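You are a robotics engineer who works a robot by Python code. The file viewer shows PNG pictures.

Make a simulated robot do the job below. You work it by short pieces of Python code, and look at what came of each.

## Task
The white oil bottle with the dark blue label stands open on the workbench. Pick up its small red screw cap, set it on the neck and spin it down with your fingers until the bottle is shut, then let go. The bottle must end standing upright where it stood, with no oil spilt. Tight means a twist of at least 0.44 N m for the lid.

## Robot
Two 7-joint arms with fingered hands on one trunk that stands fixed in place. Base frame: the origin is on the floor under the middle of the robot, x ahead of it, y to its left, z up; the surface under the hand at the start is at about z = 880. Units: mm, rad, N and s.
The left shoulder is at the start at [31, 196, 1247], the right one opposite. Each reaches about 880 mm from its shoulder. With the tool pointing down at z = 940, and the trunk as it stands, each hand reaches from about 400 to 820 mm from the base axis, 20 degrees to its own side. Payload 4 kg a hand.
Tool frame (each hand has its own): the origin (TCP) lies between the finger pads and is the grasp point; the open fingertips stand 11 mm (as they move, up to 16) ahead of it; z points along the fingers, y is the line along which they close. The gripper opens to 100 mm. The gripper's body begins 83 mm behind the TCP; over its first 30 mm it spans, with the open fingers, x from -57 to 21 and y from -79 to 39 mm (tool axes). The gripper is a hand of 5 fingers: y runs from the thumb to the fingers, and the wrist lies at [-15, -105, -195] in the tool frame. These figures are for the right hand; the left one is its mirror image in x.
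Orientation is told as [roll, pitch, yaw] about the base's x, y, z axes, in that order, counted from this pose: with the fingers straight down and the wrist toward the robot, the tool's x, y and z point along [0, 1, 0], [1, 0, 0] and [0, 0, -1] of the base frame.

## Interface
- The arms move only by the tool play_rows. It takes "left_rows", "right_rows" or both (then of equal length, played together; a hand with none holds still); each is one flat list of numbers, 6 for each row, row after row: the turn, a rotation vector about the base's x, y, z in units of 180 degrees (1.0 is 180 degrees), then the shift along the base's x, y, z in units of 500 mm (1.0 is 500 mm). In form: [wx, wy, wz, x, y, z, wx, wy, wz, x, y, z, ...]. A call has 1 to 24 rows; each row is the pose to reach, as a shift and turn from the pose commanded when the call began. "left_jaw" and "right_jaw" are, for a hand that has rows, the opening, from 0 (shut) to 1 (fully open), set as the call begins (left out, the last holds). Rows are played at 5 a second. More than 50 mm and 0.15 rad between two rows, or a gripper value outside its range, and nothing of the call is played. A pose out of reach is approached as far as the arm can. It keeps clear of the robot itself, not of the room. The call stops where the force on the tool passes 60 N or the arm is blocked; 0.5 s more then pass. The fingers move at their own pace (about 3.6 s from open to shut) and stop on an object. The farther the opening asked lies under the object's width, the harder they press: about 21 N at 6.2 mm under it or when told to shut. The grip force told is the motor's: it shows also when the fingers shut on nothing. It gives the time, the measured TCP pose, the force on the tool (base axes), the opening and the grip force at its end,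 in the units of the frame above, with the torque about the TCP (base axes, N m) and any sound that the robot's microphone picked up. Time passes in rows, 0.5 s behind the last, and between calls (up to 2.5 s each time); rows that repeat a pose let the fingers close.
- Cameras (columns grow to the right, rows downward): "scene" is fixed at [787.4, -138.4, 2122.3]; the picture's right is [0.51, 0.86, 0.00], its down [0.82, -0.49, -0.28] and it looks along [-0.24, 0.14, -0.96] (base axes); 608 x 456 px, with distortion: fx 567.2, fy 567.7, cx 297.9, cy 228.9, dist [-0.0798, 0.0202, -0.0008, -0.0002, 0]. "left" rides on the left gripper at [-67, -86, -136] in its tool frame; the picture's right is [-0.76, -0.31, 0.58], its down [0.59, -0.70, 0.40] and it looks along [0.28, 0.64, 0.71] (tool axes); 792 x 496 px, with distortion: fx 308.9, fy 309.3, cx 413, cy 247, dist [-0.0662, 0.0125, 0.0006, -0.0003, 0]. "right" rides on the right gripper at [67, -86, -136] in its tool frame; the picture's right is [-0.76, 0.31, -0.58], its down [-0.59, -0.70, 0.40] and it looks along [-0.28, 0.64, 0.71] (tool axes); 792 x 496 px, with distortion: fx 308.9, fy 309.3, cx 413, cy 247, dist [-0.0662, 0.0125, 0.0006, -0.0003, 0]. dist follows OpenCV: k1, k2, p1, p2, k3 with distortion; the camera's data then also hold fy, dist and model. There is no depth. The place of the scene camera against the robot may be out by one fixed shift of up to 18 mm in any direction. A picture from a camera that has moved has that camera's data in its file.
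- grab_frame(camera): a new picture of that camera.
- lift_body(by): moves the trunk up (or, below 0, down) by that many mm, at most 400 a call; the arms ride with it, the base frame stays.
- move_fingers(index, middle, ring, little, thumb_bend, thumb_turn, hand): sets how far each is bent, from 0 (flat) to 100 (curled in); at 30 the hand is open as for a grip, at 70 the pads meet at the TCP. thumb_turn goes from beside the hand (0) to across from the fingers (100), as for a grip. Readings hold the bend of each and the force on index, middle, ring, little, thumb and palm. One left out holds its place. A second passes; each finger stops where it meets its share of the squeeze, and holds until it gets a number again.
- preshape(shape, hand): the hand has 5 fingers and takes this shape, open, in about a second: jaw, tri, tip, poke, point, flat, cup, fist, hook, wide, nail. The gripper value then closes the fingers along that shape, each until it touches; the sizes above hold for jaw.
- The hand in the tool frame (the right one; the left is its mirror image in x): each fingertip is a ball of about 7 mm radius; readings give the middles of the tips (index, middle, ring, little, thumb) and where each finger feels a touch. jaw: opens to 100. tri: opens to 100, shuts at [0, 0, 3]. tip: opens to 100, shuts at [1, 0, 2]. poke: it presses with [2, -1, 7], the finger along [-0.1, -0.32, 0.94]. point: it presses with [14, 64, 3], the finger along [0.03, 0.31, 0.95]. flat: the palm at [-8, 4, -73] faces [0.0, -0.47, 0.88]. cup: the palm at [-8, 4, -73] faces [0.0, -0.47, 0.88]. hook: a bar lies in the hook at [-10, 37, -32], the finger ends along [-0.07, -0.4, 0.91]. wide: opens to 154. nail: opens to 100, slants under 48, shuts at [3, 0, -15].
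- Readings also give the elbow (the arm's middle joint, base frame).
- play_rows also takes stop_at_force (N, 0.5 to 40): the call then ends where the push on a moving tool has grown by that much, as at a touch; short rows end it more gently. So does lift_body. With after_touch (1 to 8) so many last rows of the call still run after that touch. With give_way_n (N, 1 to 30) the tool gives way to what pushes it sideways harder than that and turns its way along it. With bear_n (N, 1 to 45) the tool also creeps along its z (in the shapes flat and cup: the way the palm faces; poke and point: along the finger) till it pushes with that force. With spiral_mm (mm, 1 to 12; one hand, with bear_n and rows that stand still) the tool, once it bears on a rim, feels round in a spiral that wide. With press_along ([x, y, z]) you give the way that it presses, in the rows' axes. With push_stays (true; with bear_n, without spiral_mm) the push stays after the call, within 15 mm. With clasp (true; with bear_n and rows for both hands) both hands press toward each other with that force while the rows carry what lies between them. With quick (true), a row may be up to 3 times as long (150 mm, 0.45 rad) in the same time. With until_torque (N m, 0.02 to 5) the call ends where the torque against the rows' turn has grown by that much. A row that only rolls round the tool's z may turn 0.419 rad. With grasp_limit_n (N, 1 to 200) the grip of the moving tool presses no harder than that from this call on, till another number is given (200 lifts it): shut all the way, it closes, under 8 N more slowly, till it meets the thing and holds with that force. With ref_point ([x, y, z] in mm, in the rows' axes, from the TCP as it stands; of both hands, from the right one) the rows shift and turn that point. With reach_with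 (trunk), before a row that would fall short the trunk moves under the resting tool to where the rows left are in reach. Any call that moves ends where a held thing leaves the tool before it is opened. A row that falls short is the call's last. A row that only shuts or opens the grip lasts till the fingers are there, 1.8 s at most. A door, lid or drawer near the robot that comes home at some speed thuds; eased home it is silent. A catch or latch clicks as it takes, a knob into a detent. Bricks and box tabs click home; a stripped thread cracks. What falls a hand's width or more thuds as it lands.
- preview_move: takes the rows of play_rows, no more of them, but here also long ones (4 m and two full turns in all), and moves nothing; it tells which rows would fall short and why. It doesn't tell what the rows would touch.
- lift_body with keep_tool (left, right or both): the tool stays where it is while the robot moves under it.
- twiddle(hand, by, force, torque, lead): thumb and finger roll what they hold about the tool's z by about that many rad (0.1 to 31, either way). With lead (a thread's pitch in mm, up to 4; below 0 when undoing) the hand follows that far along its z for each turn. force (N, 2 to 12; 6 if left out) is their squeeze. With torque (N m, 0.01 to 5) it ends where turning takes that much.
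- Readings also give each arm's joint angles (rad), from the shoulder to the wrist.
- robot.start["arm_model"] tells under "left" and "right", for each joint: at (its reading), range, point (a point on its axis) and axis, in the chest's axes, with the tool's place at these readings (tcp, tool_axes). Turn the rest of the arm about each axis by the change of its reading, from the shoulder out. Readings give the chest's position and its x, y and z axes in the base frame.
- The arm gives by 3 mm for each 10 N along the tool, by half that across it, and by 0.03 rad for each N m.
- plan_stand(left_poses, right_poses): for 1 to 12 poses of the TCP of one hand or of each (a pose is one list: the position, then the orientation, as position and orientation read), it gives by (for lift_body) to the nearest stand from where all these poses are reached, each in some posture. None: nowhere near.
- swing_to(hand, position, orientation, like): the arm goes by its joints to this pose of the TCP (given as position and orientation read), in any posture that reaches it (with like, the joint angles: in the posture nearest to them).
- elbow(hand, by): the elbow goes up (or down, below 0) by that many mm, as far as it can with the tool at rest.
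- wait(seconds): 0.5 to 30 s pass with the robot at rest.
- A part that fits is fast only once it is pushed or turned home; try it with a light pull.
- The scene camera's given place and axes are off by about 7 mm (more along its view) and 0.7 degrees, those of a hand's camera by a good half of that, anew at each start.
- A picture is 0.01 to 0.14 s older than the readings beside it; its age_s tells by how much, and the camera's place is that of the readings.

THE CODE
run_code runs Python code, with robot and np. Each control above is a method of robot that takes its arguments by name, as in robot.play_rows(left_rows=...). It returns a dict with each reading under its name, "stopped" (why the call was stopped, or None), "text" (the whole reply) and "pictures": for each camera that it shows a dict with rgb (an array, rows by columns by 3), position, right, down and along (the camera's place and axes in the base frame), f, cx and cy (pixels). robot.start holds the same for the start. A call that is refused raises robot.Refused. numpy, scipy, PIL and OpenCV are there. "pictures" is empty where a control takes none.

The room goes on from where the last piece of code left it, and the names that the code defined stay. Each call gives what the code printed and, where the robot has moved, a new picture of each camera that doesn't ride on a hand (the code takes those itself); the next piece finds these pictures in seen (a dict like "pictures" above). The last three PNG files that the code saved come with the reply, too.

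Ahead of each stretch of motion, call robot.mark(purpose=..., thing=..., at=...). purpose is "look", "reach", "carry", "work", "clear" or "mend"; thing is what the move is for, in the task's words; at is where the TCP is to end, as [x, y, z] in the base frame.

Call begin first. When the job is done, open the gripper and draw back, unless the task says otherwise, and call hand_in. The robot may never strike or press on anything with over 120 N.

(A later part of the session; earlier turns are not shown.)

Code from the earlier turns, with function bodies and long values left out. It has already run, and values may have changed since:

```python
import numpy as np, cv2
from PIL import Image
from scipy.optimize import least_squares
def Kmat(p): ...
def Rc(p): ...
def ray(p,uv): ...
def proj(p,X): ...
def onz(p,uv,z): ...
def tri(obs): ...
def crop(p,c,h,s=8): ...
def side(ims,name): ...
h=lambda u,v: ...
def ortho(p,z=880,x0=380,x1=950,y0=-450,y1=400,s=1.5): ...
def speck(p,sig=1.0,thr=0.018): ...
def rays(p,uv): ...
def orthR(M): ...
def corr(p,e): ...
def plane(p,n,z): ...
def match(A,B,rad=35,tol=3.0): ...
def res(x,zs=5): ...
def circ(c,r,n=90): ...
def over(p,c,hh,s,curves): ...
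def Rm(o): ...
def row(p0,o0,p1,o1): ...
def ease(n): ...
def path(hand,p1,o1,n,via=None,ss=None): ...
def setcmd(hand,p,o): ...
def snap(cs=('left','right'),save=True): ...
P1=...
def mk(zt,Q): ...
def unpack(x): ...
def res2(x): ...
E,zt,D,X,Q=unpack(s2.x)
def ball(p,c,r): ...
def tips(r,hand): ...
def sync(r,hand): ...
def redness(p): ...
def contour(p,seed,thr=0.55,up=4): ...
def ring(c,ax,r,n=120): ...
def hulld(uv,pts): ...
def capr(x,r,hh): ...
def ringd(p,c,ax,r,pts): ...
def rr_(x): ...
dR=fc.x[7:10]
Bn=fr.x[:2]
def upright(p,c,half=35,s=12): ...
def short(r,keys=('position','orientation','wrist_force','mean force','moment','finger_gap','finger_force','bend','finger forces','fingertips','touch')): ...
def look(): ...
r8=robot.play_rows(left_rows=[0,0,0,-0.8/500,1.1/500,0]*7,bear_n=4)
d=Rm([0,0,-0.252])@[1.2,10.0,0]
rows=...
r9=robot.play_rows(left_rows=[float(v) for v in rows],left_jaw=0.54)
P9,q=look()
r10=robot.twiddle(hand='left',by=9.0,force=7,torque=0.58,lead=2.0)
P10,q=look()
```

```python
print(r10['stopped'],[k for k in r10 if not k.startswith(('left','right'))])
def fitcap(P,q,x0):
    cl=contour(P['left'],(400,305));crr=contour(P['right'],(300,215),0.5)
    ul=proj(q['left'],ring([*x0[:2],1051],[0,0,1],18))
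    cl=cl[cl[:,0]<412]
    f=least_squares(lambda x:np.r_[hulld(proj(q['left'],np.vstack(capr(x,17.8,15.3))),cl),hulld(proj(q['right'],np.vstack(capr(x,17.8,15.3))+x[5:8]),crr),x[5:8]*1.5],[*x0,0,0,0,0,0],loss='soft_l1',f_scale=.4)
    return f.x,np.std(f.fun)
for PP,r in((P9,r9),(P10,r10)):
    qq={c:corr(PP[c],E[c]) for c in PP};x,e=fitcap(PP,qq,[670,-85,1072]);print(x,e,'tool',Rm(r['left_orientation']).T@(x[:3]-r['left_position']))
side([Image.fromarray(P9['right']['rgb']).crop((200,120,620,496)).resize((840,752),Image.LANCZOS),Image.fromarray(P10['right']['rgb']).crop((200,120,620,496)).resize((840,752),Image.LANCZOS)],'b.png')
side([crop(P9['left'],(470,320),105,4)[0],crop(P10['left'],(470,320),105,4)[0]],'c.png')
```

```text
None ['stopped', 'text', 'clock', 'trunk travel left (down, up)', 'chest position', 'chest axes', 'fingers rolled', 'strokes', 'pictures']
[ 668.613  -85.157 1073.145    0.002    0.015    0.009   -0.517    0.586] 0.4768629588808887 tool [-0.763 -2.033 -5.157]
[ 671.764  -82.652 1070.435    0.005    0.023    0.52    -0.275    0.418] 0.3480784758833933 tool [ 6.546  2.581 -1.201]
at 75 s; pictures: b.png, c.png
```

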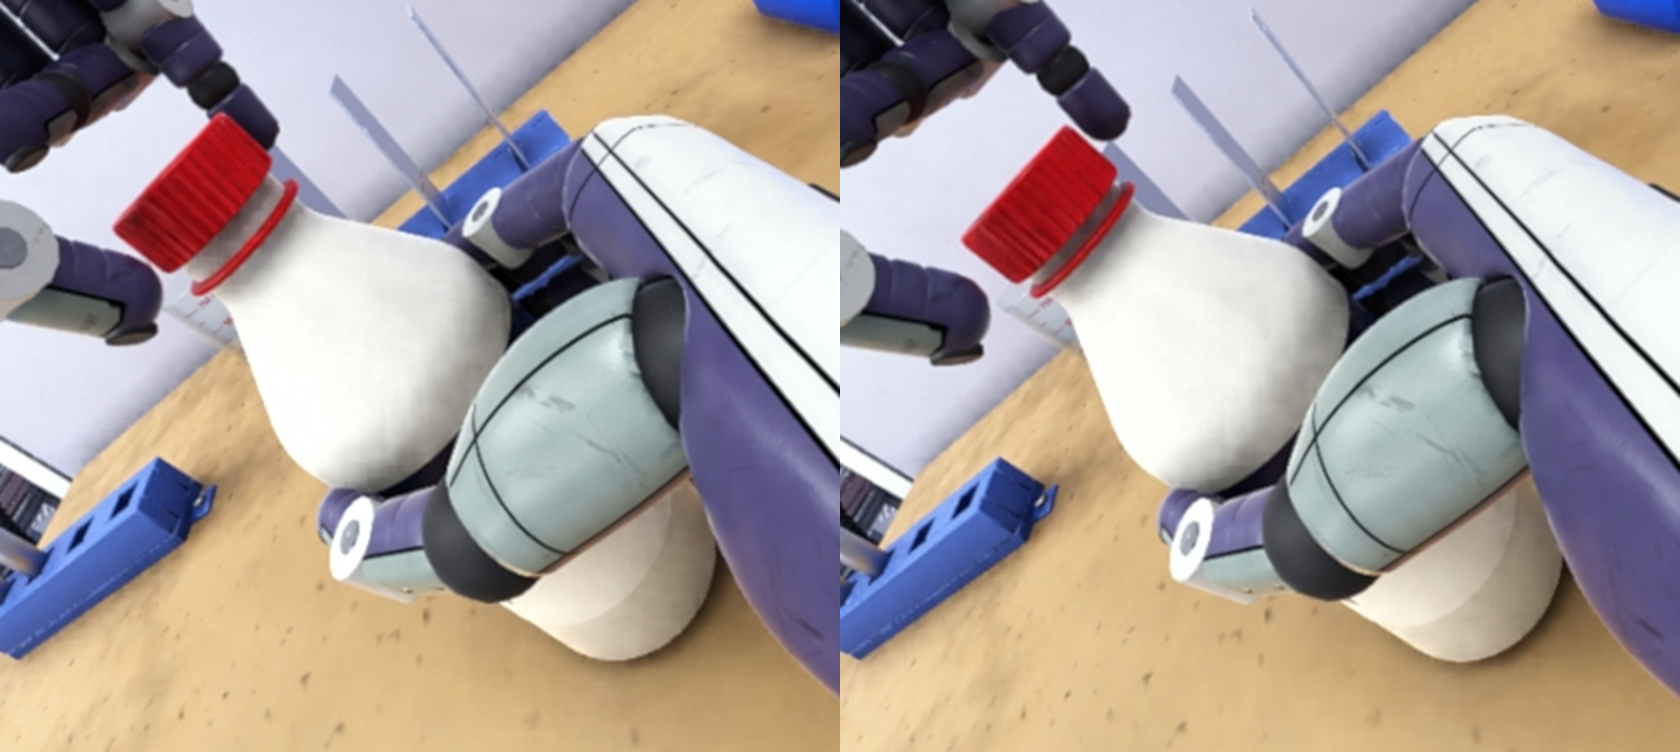

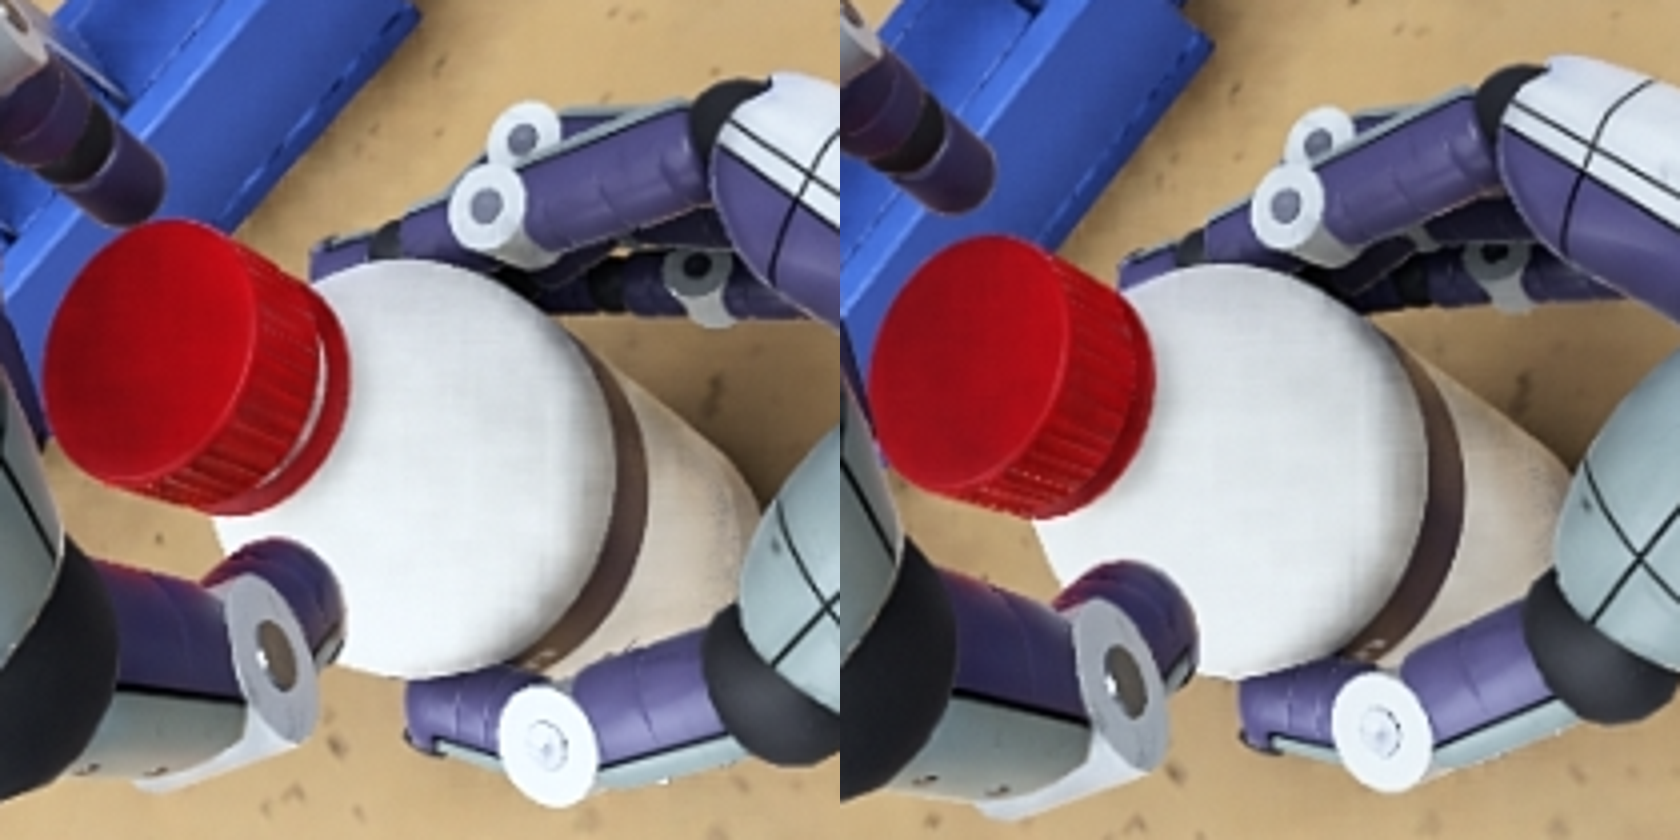

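```python
robot.mark(purpose='work',thing='red screw cap',at=[670.8,-83.3,1066.5])
d=np.array([3.7,4.8,-2.6])/500
r11=robot.play_rows(left_rows=[0,0,0,*(d*.5),0,0,0,*d],left_jaw=0.46)
print(r11['left_position'])
r12=robot.twiddle(hand='left',by=7.0,force=7,torque=0.58,lead=2.5)
short(r12);print(r12['stopped']);P12,q=look()
x,e=fitcap(P12,q,[670,-85,1070]);print(x,e,'tool',Rm(r12['left_orientation']).T@(x[:3]-r12['left_position']))
```

```text
[670.7, -82.4, 1068.0]
clock: 141.7
left_position: [665.2, -83.6, 1069.3]
left_orientation: [-0.017, -0.013, -0.068]
left_wrist_force: [-0.4, 0.4, -0.4]
left_mean force: [0.79, 0.18, 0.24]
left_moment: [-0.01, -0.03, 0.01]
left_finger_gap: 62.0
left_finger_force: 0.0
left_bend: [44.0, 91.0, 94.0, 96.0, 45.0, 100.0]
left_finger forces: [0.0, 0.0, 0.0, 0.0, 0.0, 0.0]
left_fingertips: [[0.0, 38.6, 3.7], [9.0, -13.0, -33.3], [23.6, -17.3, -40.6], [33.3, -16.2, -50.0], [-1.0, -38.7, 2.7]]
right_position: [671.6, -83.6, 991.2]
right_orientation: [1.426, -0.001, -0.499]
right_wrist_force: [0.4, -1.0, 1.9]
right_mean force: [-0.56, -1.27, 2.42]
right_moment: [0.03, -0.08, 0.0]
right_finger_gap: 62.1
right_finger_force: 20.8
right_bend: [44.0, 45.0, 45.0, 41.0, 46.0, 100.0]
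right_finger forces: [13.2, 4.2, 2.5, 0.1, 18.6, 0.1]
right_fingertips: [[5.7, 39.8, 3.5], [-11.2, 37.4, 3.6], [-28.1, 38.7, 0.8], [-42.8, 44.1, -17.0], [0.2, -39.4, 2.5]]
right_touch: [[7.0, 32.8, -11.7], [-10.9, 33.9, 3.1], [-26.7, 33.8, 1.9], -, [-0.2, -34.2, 1.8]]
fingers rolled: 7.016
strokes: 10
None
[ 670.014  -83.189 1070.788    0.005    0.028    0.173   -0.625   -0.048] 0.5529098156244189 tool [ 0.712  4.794 -1.438]
at 142 s; pictures: scene, a.png
```

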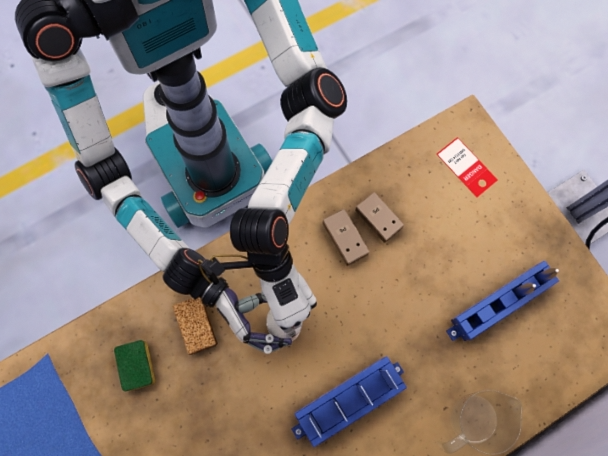

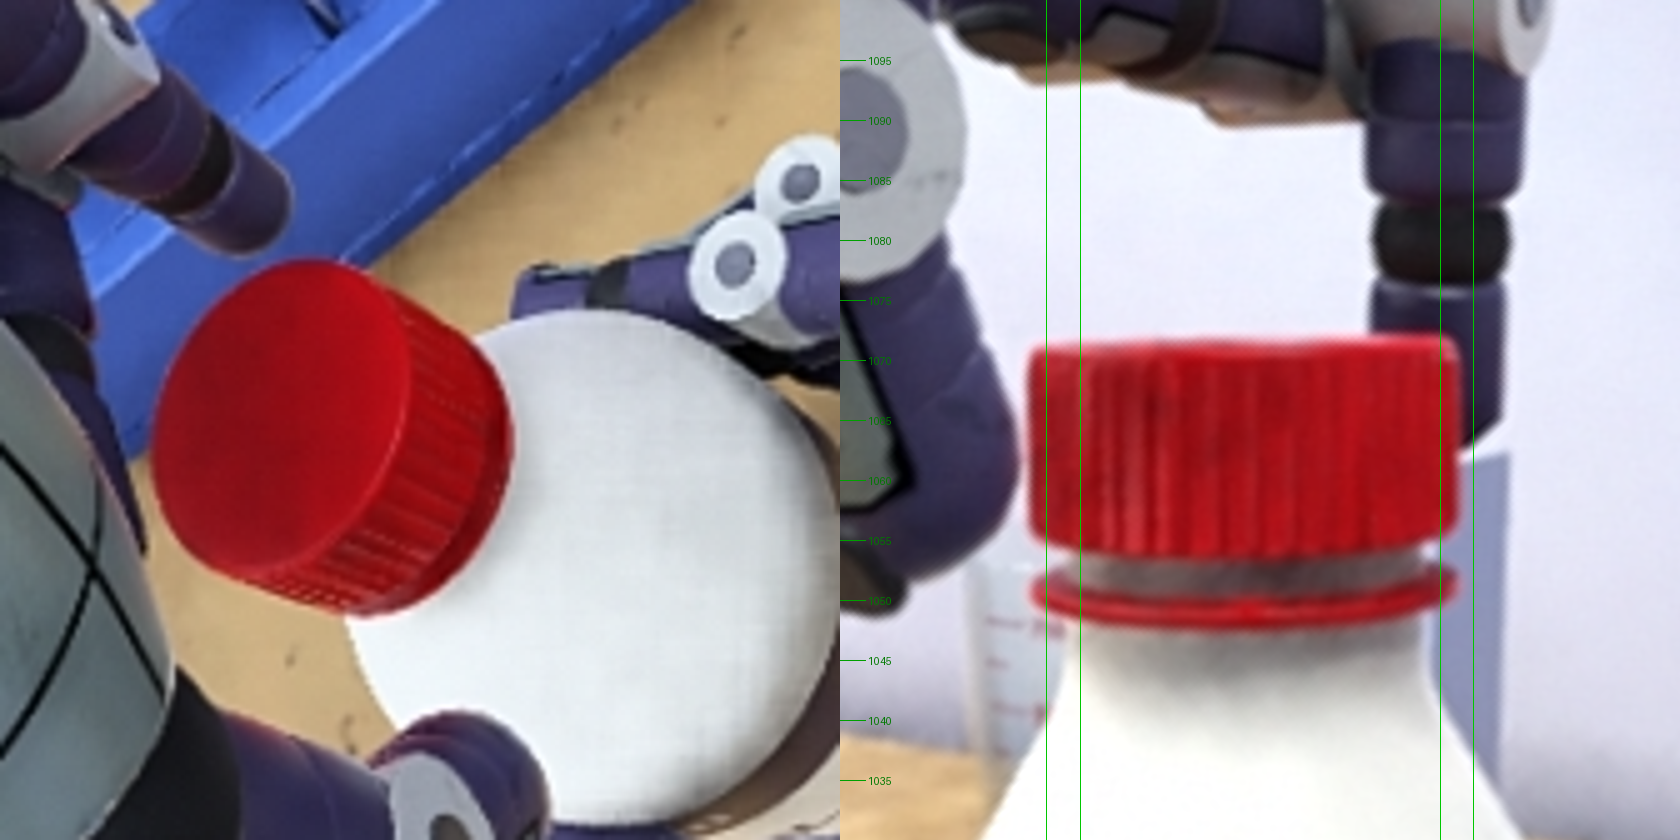

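```python
def unwrap(p,c,ax=(0,0,1),s=5):
    th=np.radians(np.arange(100,300,180/np.pi/35/s));zz=np.arange(1010,885,-1/s);T,Z=np.meshgrid(th,zz)
    Xw=np.stack([c[0]+ax[0]*(Z-990)+35*np.cos(T),c[1]+ax[1]*(Z-990)+35*np.sin(T),Z],-1)
    uv=proj(p,Xw.reshape(-1,3)).reshape(*T.shape,2).astype('f4')
    return Image.fromarray(cv2.remap(p['rgb'],uv[...,0],uv[...,1],cv2.INTER_CUBIC))
side([unwrap(corr(P1['left'],E['left']),[670.8,-86.1]),unwrap(corr(P9['left'],E['left']),[669.3,-85.5]),unwrap(corr(P12['left'],E['left']),[669.5,-85.2],(0.005,.025,1))],'a.png')
side([Image.fromarray(P9['right']['rgb']).crop((200,120,620,496)).resize((840,752),Image.LANCZOS),Image.fromarray(P12['right']['rgb']).crop((200,120,620,496)).resize((840,752),Image.LANCZOS)],'b.png')
side([crop(P10['left'],(470,320),105,4)[0],crop(P12['left'],(470,320),105,4)[0]],'c.png')
```

```text
at 142 s; pictures: a.png, b.png, c.png
```

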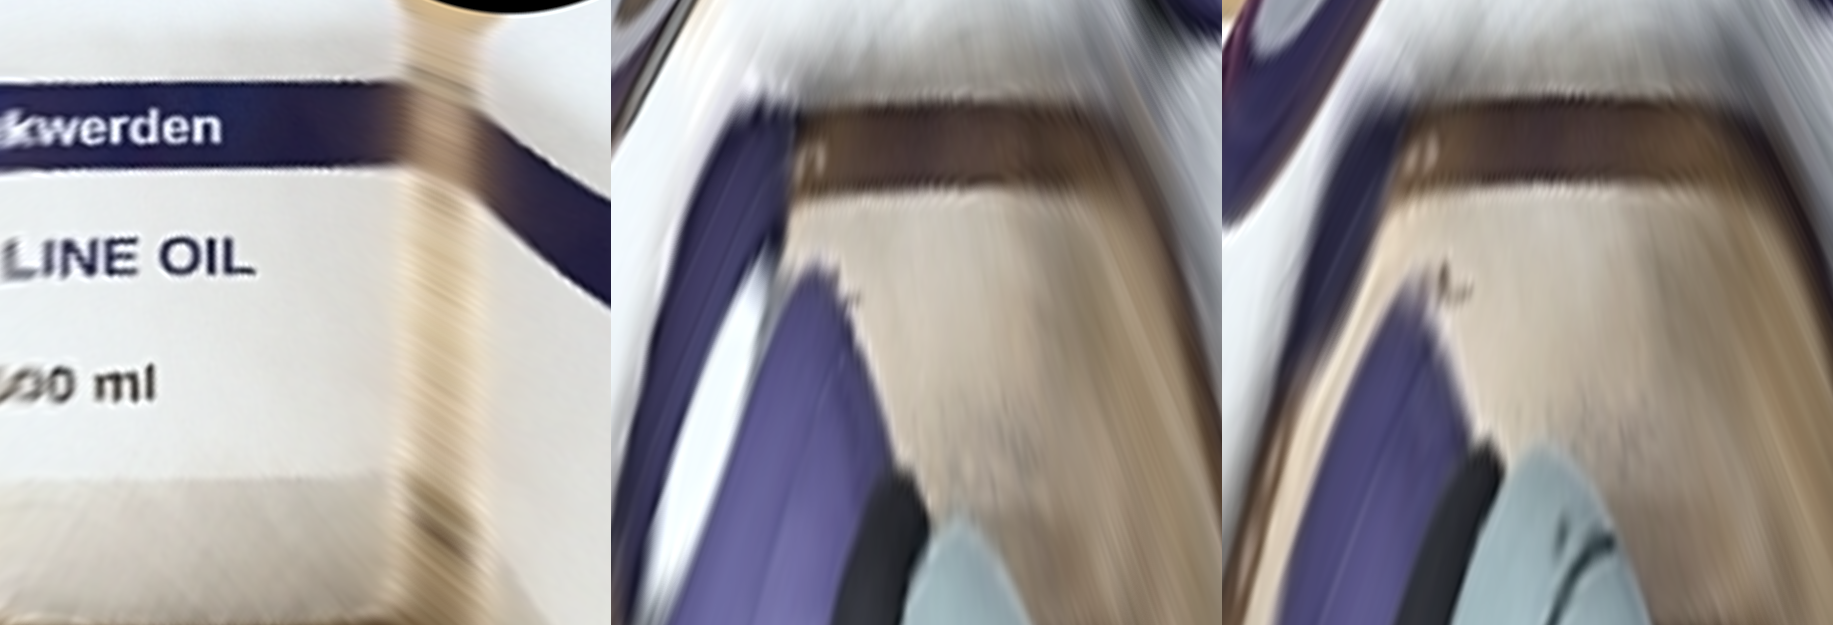

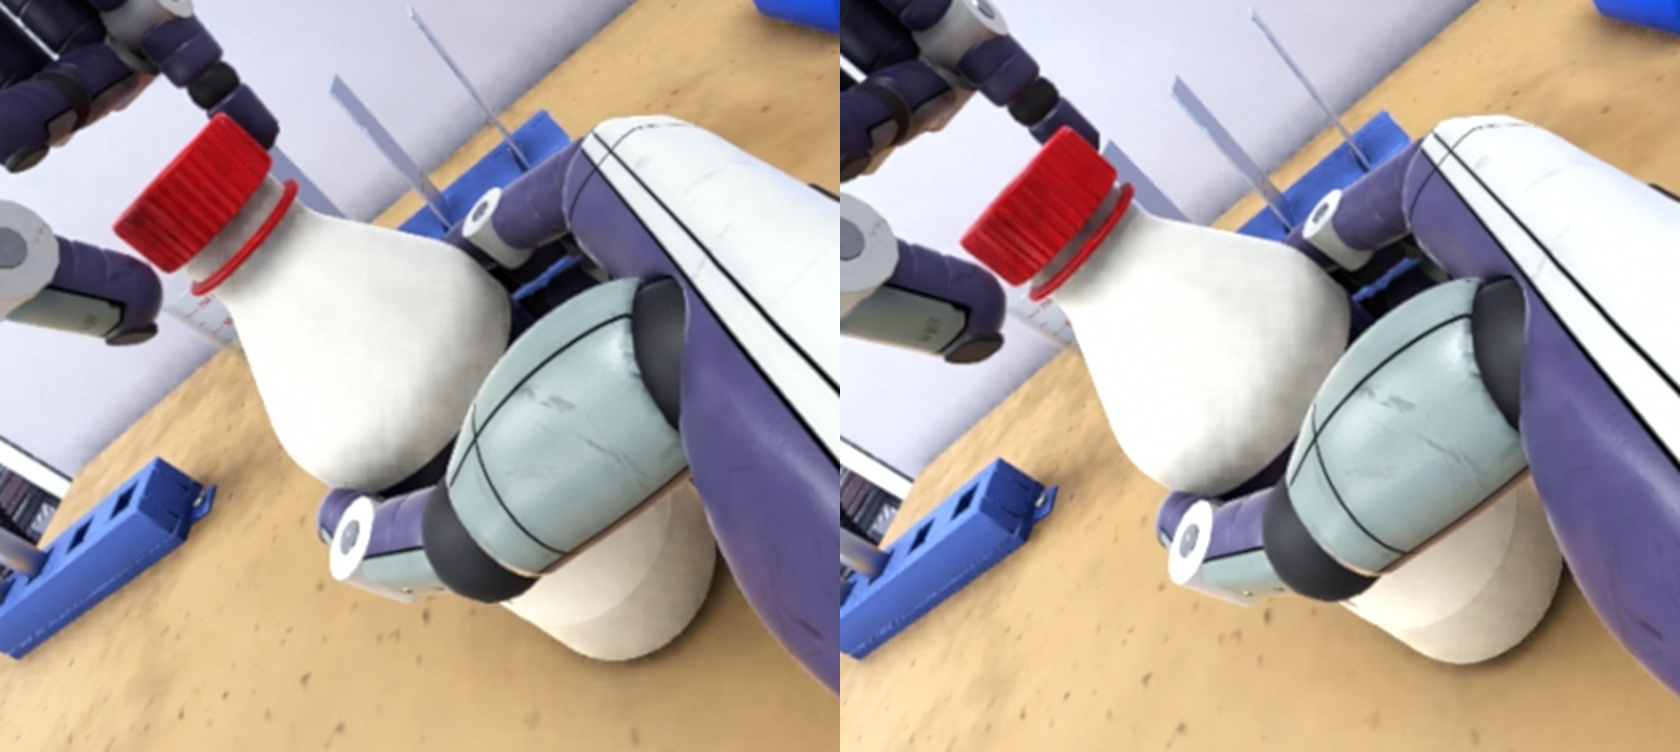

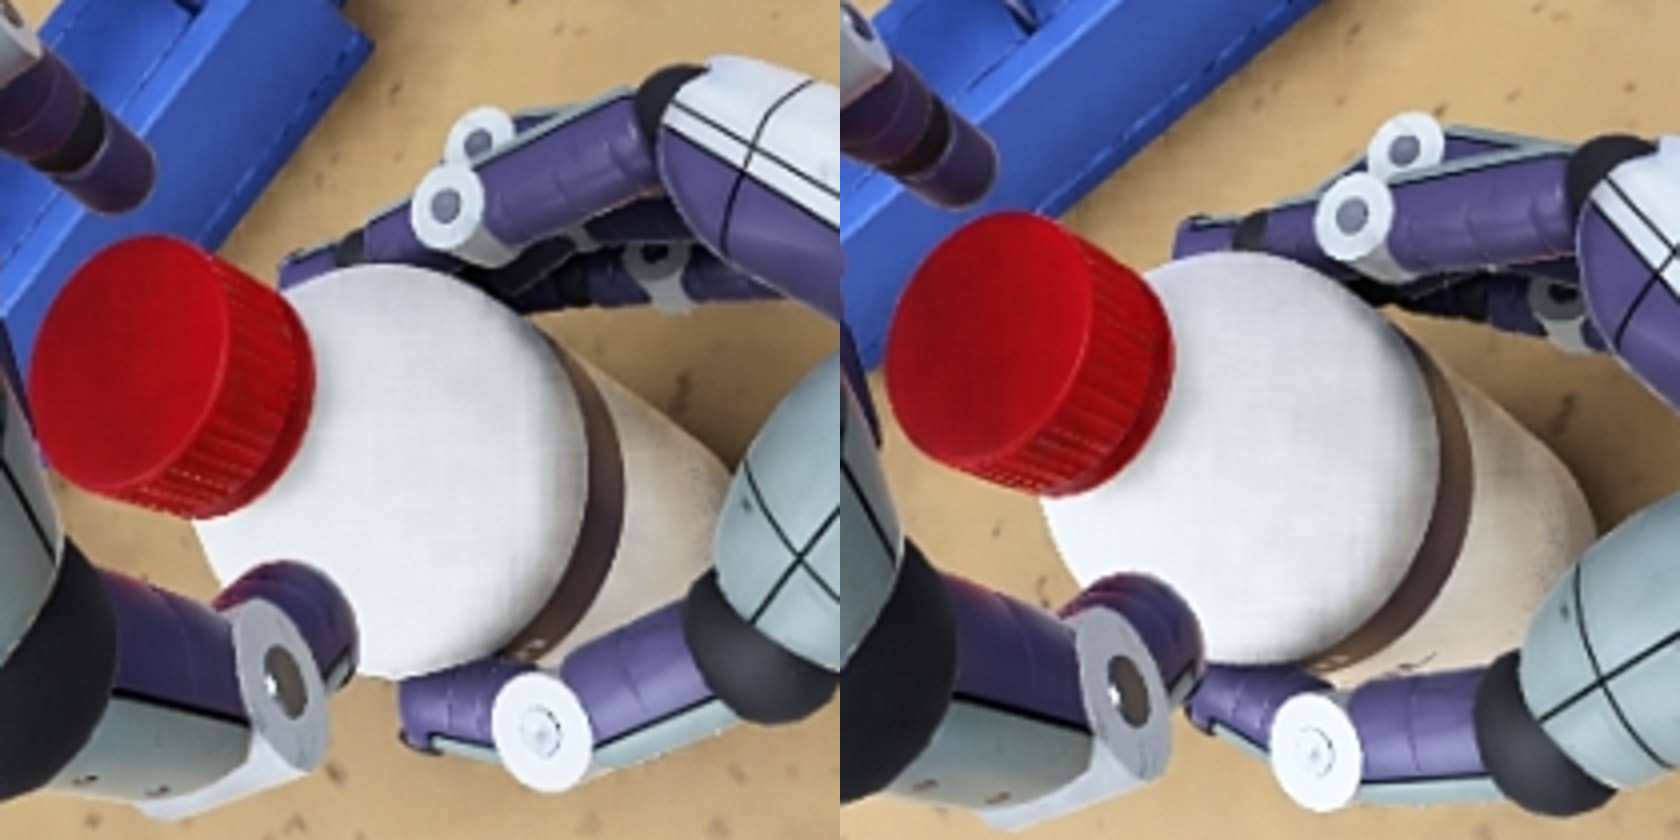

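```python
robot.mark(purpose='work',thing='red screw cap',at=[669.8,-83.2,1066.3])
d=np.array([4.6,0.3,-3.2])/500
r13=robot.play_rows(left_rows=[0,0,0,*(d*.6)]+[0,0,0,*d]*9,left_jaw=0.0)
short(r13);P13,q=look()
```

```text
clock: 144.2
left_position: [668.7, -84.1, 1065.8]
left_orientation: [-0.014, -0.014, -0.066]
left_wrist_force: [-0.9, -0.9, -0.7]
left_mean force: [-0.17, -0.07, 0.15]
left_moment: [0.03, 0.0, -0.02]
left_finger_gap: 31.8
left_finger_force: 13.6
left_bend: [56.0, 96.0, 98.0, 100.0, 59.0, 100.0]
left_finger forces: [11.0, 0.1, 0.0, 0.1, 11.7, 0.0]
left_fingertips: [[0.0, 22.8, 4.7], [7.8, -15.3, -40.0], [22.5, -18.5, -46.7], [30.8, -17.3, -57.1], [-0.5, -21.3, 3.2]]
left_touch: [[-0.1, 18.8, 3.2], -, -, -, [1.5, -16.3, 2.9]]
right_position: [671.8, -83.3, 991.0]
right_orientation: [1.426, 0.001, -0.499]
right_wrist_force: [0.6, -0.3, 1.3]
right_mean force: [0.41, -0.67, 2.64]
right_moment: [0.05, 0.02, 0.02]
right_finger_gap: 62.3
right_finger_force: 21.3
right_bend: [43.0, 45.0, 45.0, 41.0, 46.0, 99.0]
right_finger forces: [13.2, 4.5, 3.0, 0.0, 19.4, 0.0]
right_fingertips: [[5.7, 39.7, 3.3], [-11.2, 37.4, 3.6], [-27.4, 38.6, 0.6], [-42.8, 44.1, -17.0], [0.2, -39.4, 2.5]]
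right_touch: [[6.4, 32.1, -12.0], [-10.2, 33.6, 2.4], [-27.2, 34.0, 2.6], -, [-0.1, -33.8, 2.5]]
left joints allow a turn about the tool's z of: [1.396, -0.873]
at 144 s; pictures: scene, a.png
```

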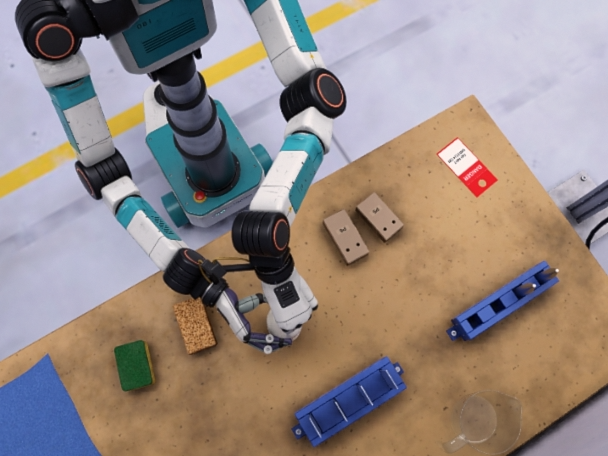

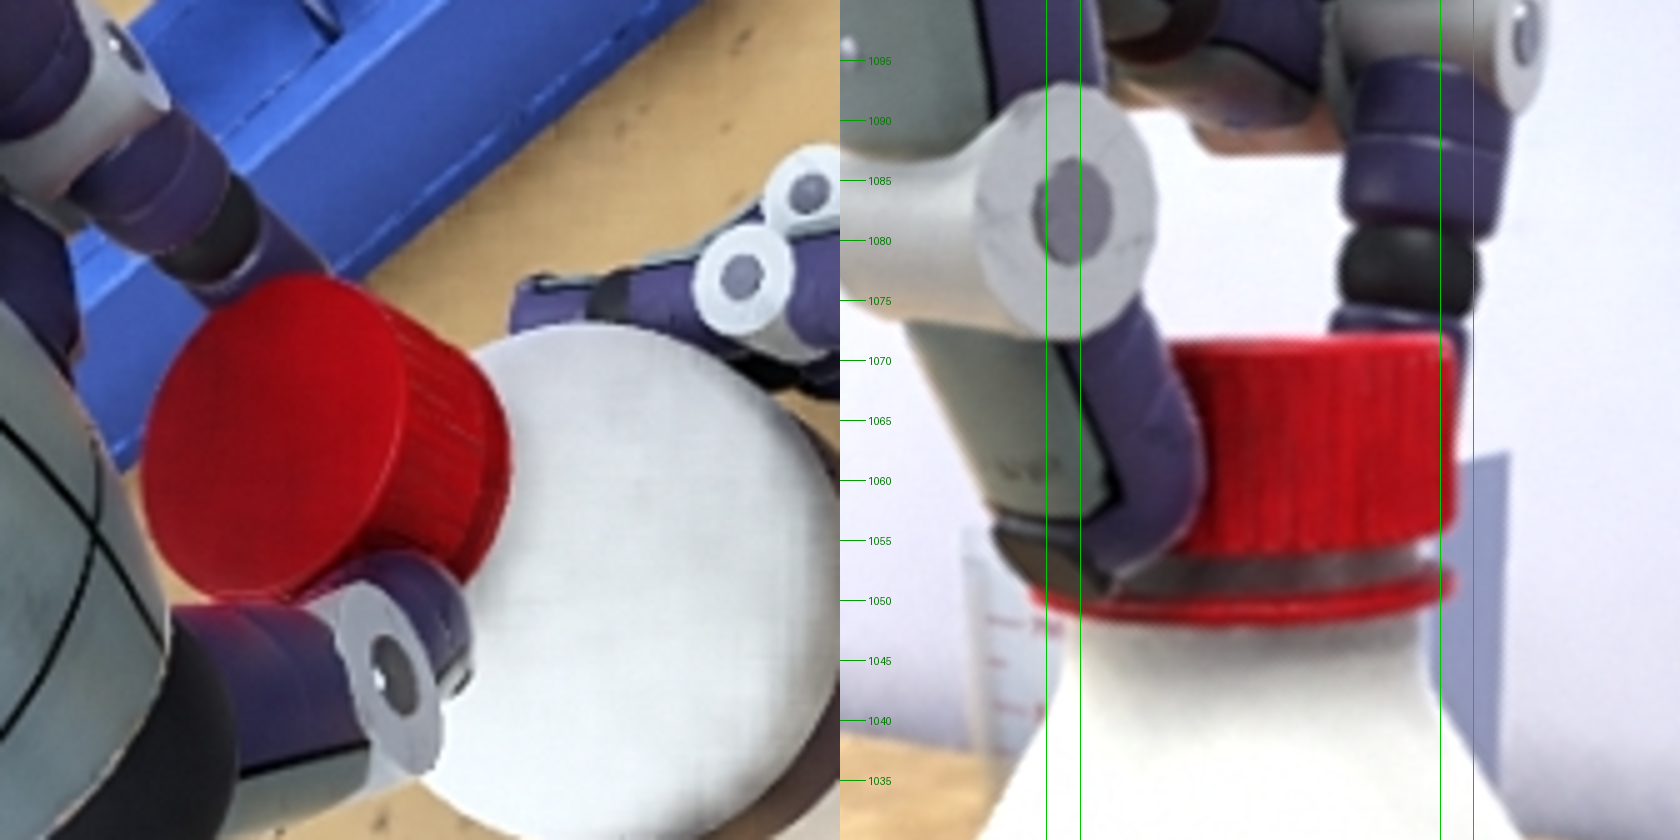

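```python
ax=Rm(r13['left_orientation'])[:,2]
def twist(a,n,ut,ref=(1.0,1.0,0)):
    rows=[]
    for k in range(1,n+1): rows+=list(ax*a*k/n/np.pi)+[0,0,0]
    return robot.play_rows(left_rows=[float(v) for v in rows],until_torque=ut,ref_point=list(ref))
robot.mark(purpose='work',thing='red screw cap',at=[669,-84,1066])
r14=twist(0.28,7,0.55)
short(r14);P14,q=look()
```

```text
clock: 146.0
left_position: [669.7, -83.7, 1066.8]
left_orientation: [-0.013, -0.017, -0.341]
left_wrist_force: [0.1, 1.7, 0.3]
left_moment: [0.01, 0.02, 0.21]
left_finger_gap: 30.0
left_finger_force: 20.8
left_bend: [57.0, 100.0, 100.0, 100.0, 60.0, 99.0]
left_finger forces: [19.3, 0.0, 0.1, 0.0, 20.4, 0.1]
left_fingertips: [[-0.1, 23.4, 3.1], [8.0, -15.0, -48.8], [23.1, -18.8, -54.9], [32.1, -15.9, -62.6], [-5.1, -20.5, 2.0]]
left_touch: [[0.1, 18.9, 3.0], -, -, -, [-3.7, -16.6, 2.8]]
right_position: [671.6, -83.6, 990.9]
right_orientation: [1.425, 0.001, -0.507]
right_wrist_force: [-1.0, -0.5, 1.6]
right_moment: [0.1, 0.01, -0.23]
right_finger_gap: 62.3
right_finger_force: 21.6
right_bend: [43.0, 45.0, 45.0, 41.0, 46.0, 99.0]
right_finger forces: [13.2, 4.2, 2.7, 0.0, 20.0, 0.0]
right_fingertips: [[6.1, 38.8, 3.5], [-11.2, 37.4, 3.6], [-27.4, 38.6, 0.6], [-42.8, 44.1, -17.0], [0.2, -39.4, 2.5]]
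right_touch: [[7.5, 32.5, -12.6], [-11.1, 34.8, 2.2], [-27.2, 33.8, 2.6], -, [-0.1, -34.1, 1.6]]
left joints allow a turn about the tool's z of: [1.047, -1.222]
at 146 s; pictures: scene, a.png
```

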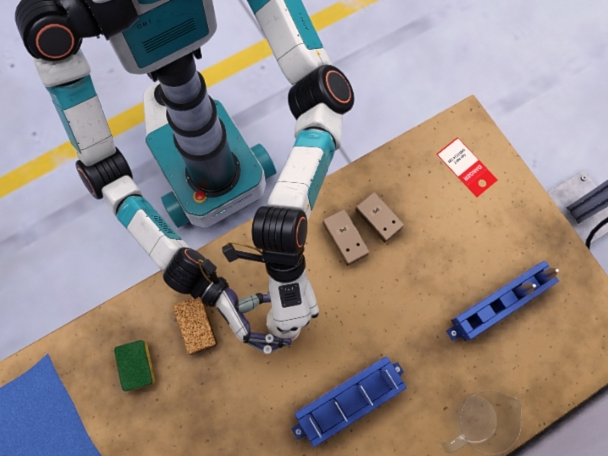

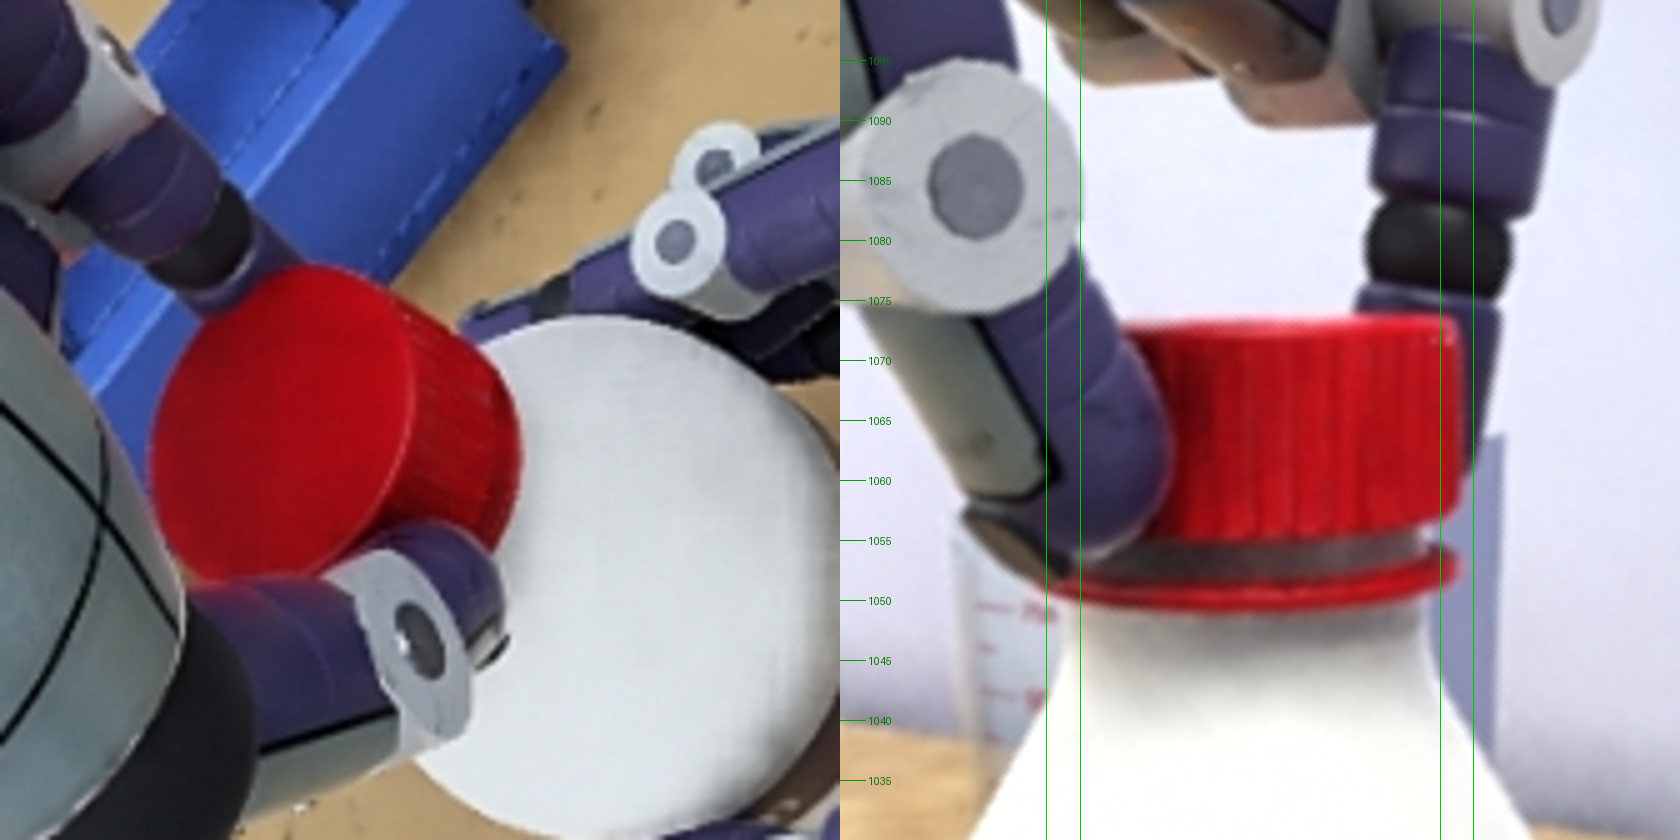

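```python
r15=twist(0.32,8,0.32,ref=Rm(r14['left_orientation'])@[0,6,0])
short(r15);P15,q=look()
```

```text
clock: 148.1
left_position: [666.8, -84.2, 1069.8]
left_orientation: [-0.01, -0.021, -0.609]
left_wrist_force: [-7.1, 1.9, 1.4]
left_moment: [0.03, 0.01, 0.05]
left_finger_gap: 0.0
left_finger_force: 20.9
left_bend: [78.0, 100.0, 100.0, 100.0, 70.0, 100.0]
left_finger forces: [0.1, 0.0, 0.0, 0.0, 18.7, 0.0]
left_fingertips: [[-5.2, -8.6, -4.8], [9.3, -13.8, -48.4], [23.1, -18.8, -54.9], [32.1, -15.9, -62.6], [5.6, -2.4, 2.0]]
left_touch: [-, -, -, -, [4.2, -3.2, -2.6]]
right_position: [675.7, -83.6, 992.2]
right_orientation: [1.423, 0.032, -0.506]
right_wrist_force: [6.1, 0.2, 3.0]
right_moment: [0.35, 0.6, -0.07]
right_finger_gap: 63.9
right_finger_force: 21.2
right_bend: [41.0, 45.0, 45.0, 41.0, 46.0, 99.0]
right_finger forces: [16.9, 5.4, 2.4, 0.0, 19.5, 0.1]
right_fingertips: [[4.4, 42.7, 3.1], [-11.2, 37.9, 4.5], [-27.3, 37.8, 0.9], [-42.8, 44.1, -17.0], [1.6, -36.7, 3.5]]
right_touch: [[7.0, 34.3, -12.9], [-11.6, 35.2, 1.8], [-27.0, 34.4, -1.1], -, [2.6, -31.9, 1.7]]
left joints allow a turn about the tool's z of: [0.873, -1.396]
stopped in row 7 (left hand): the held thing left the tool; the commanded pose is now the measured one
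at 148 s; pictures: scene, a.png
```

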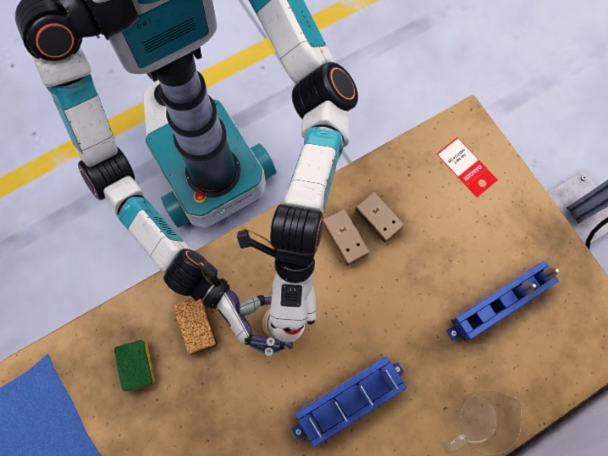

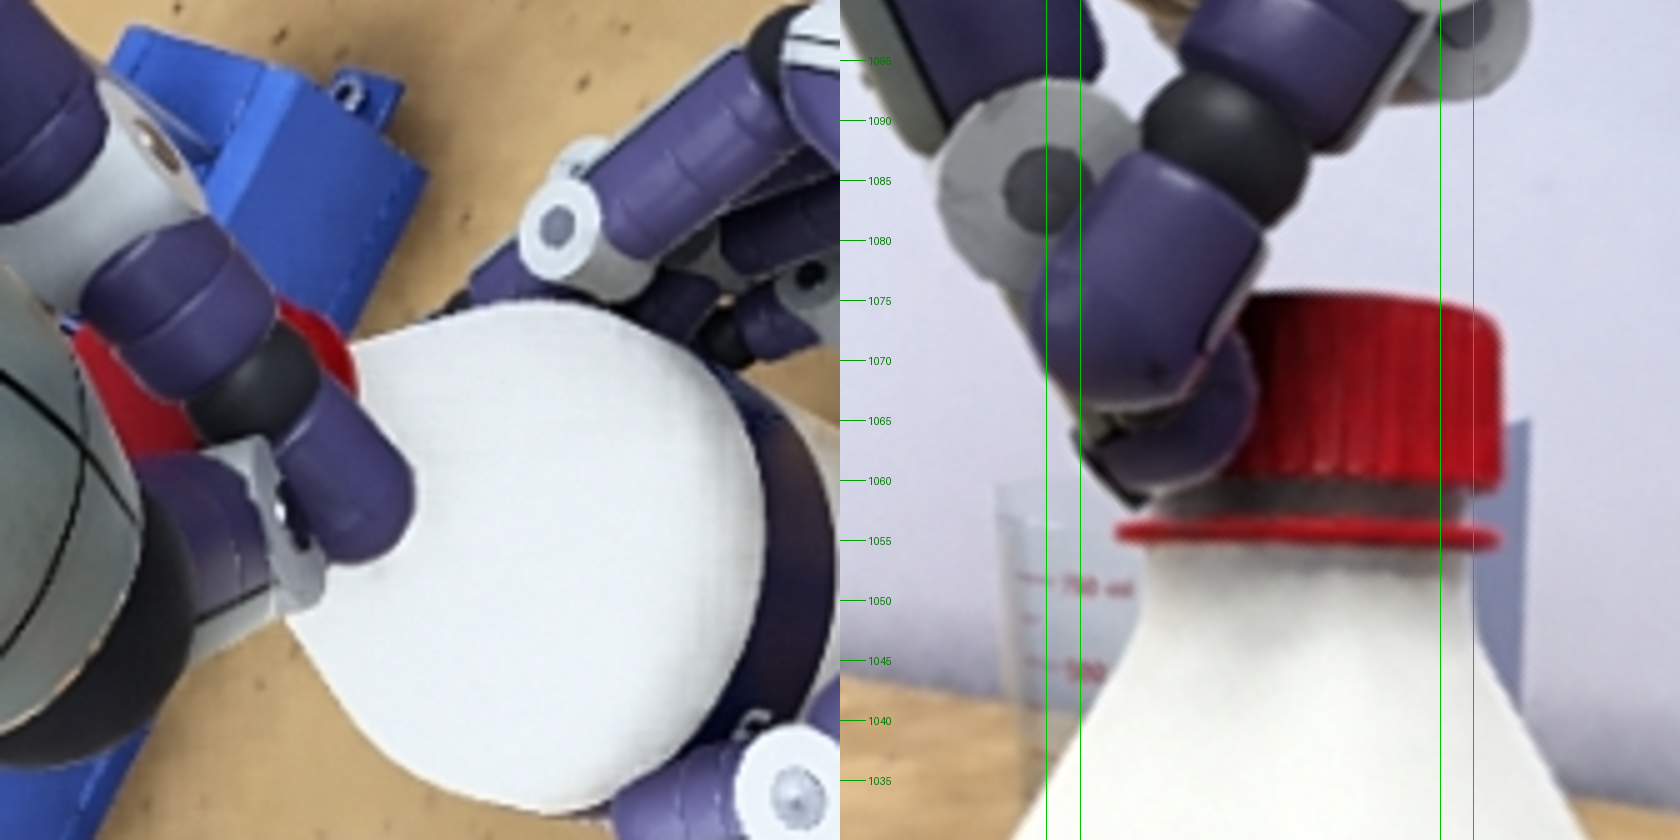

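```python
P15=snap();q={c:corr(P15[c],E[c]) for c in P15}
crop(seen['scene'],(285,320),50,8)[0].save('a.png')
```

```text
at 149 s; pictures: left.png, right.png, a.png
```

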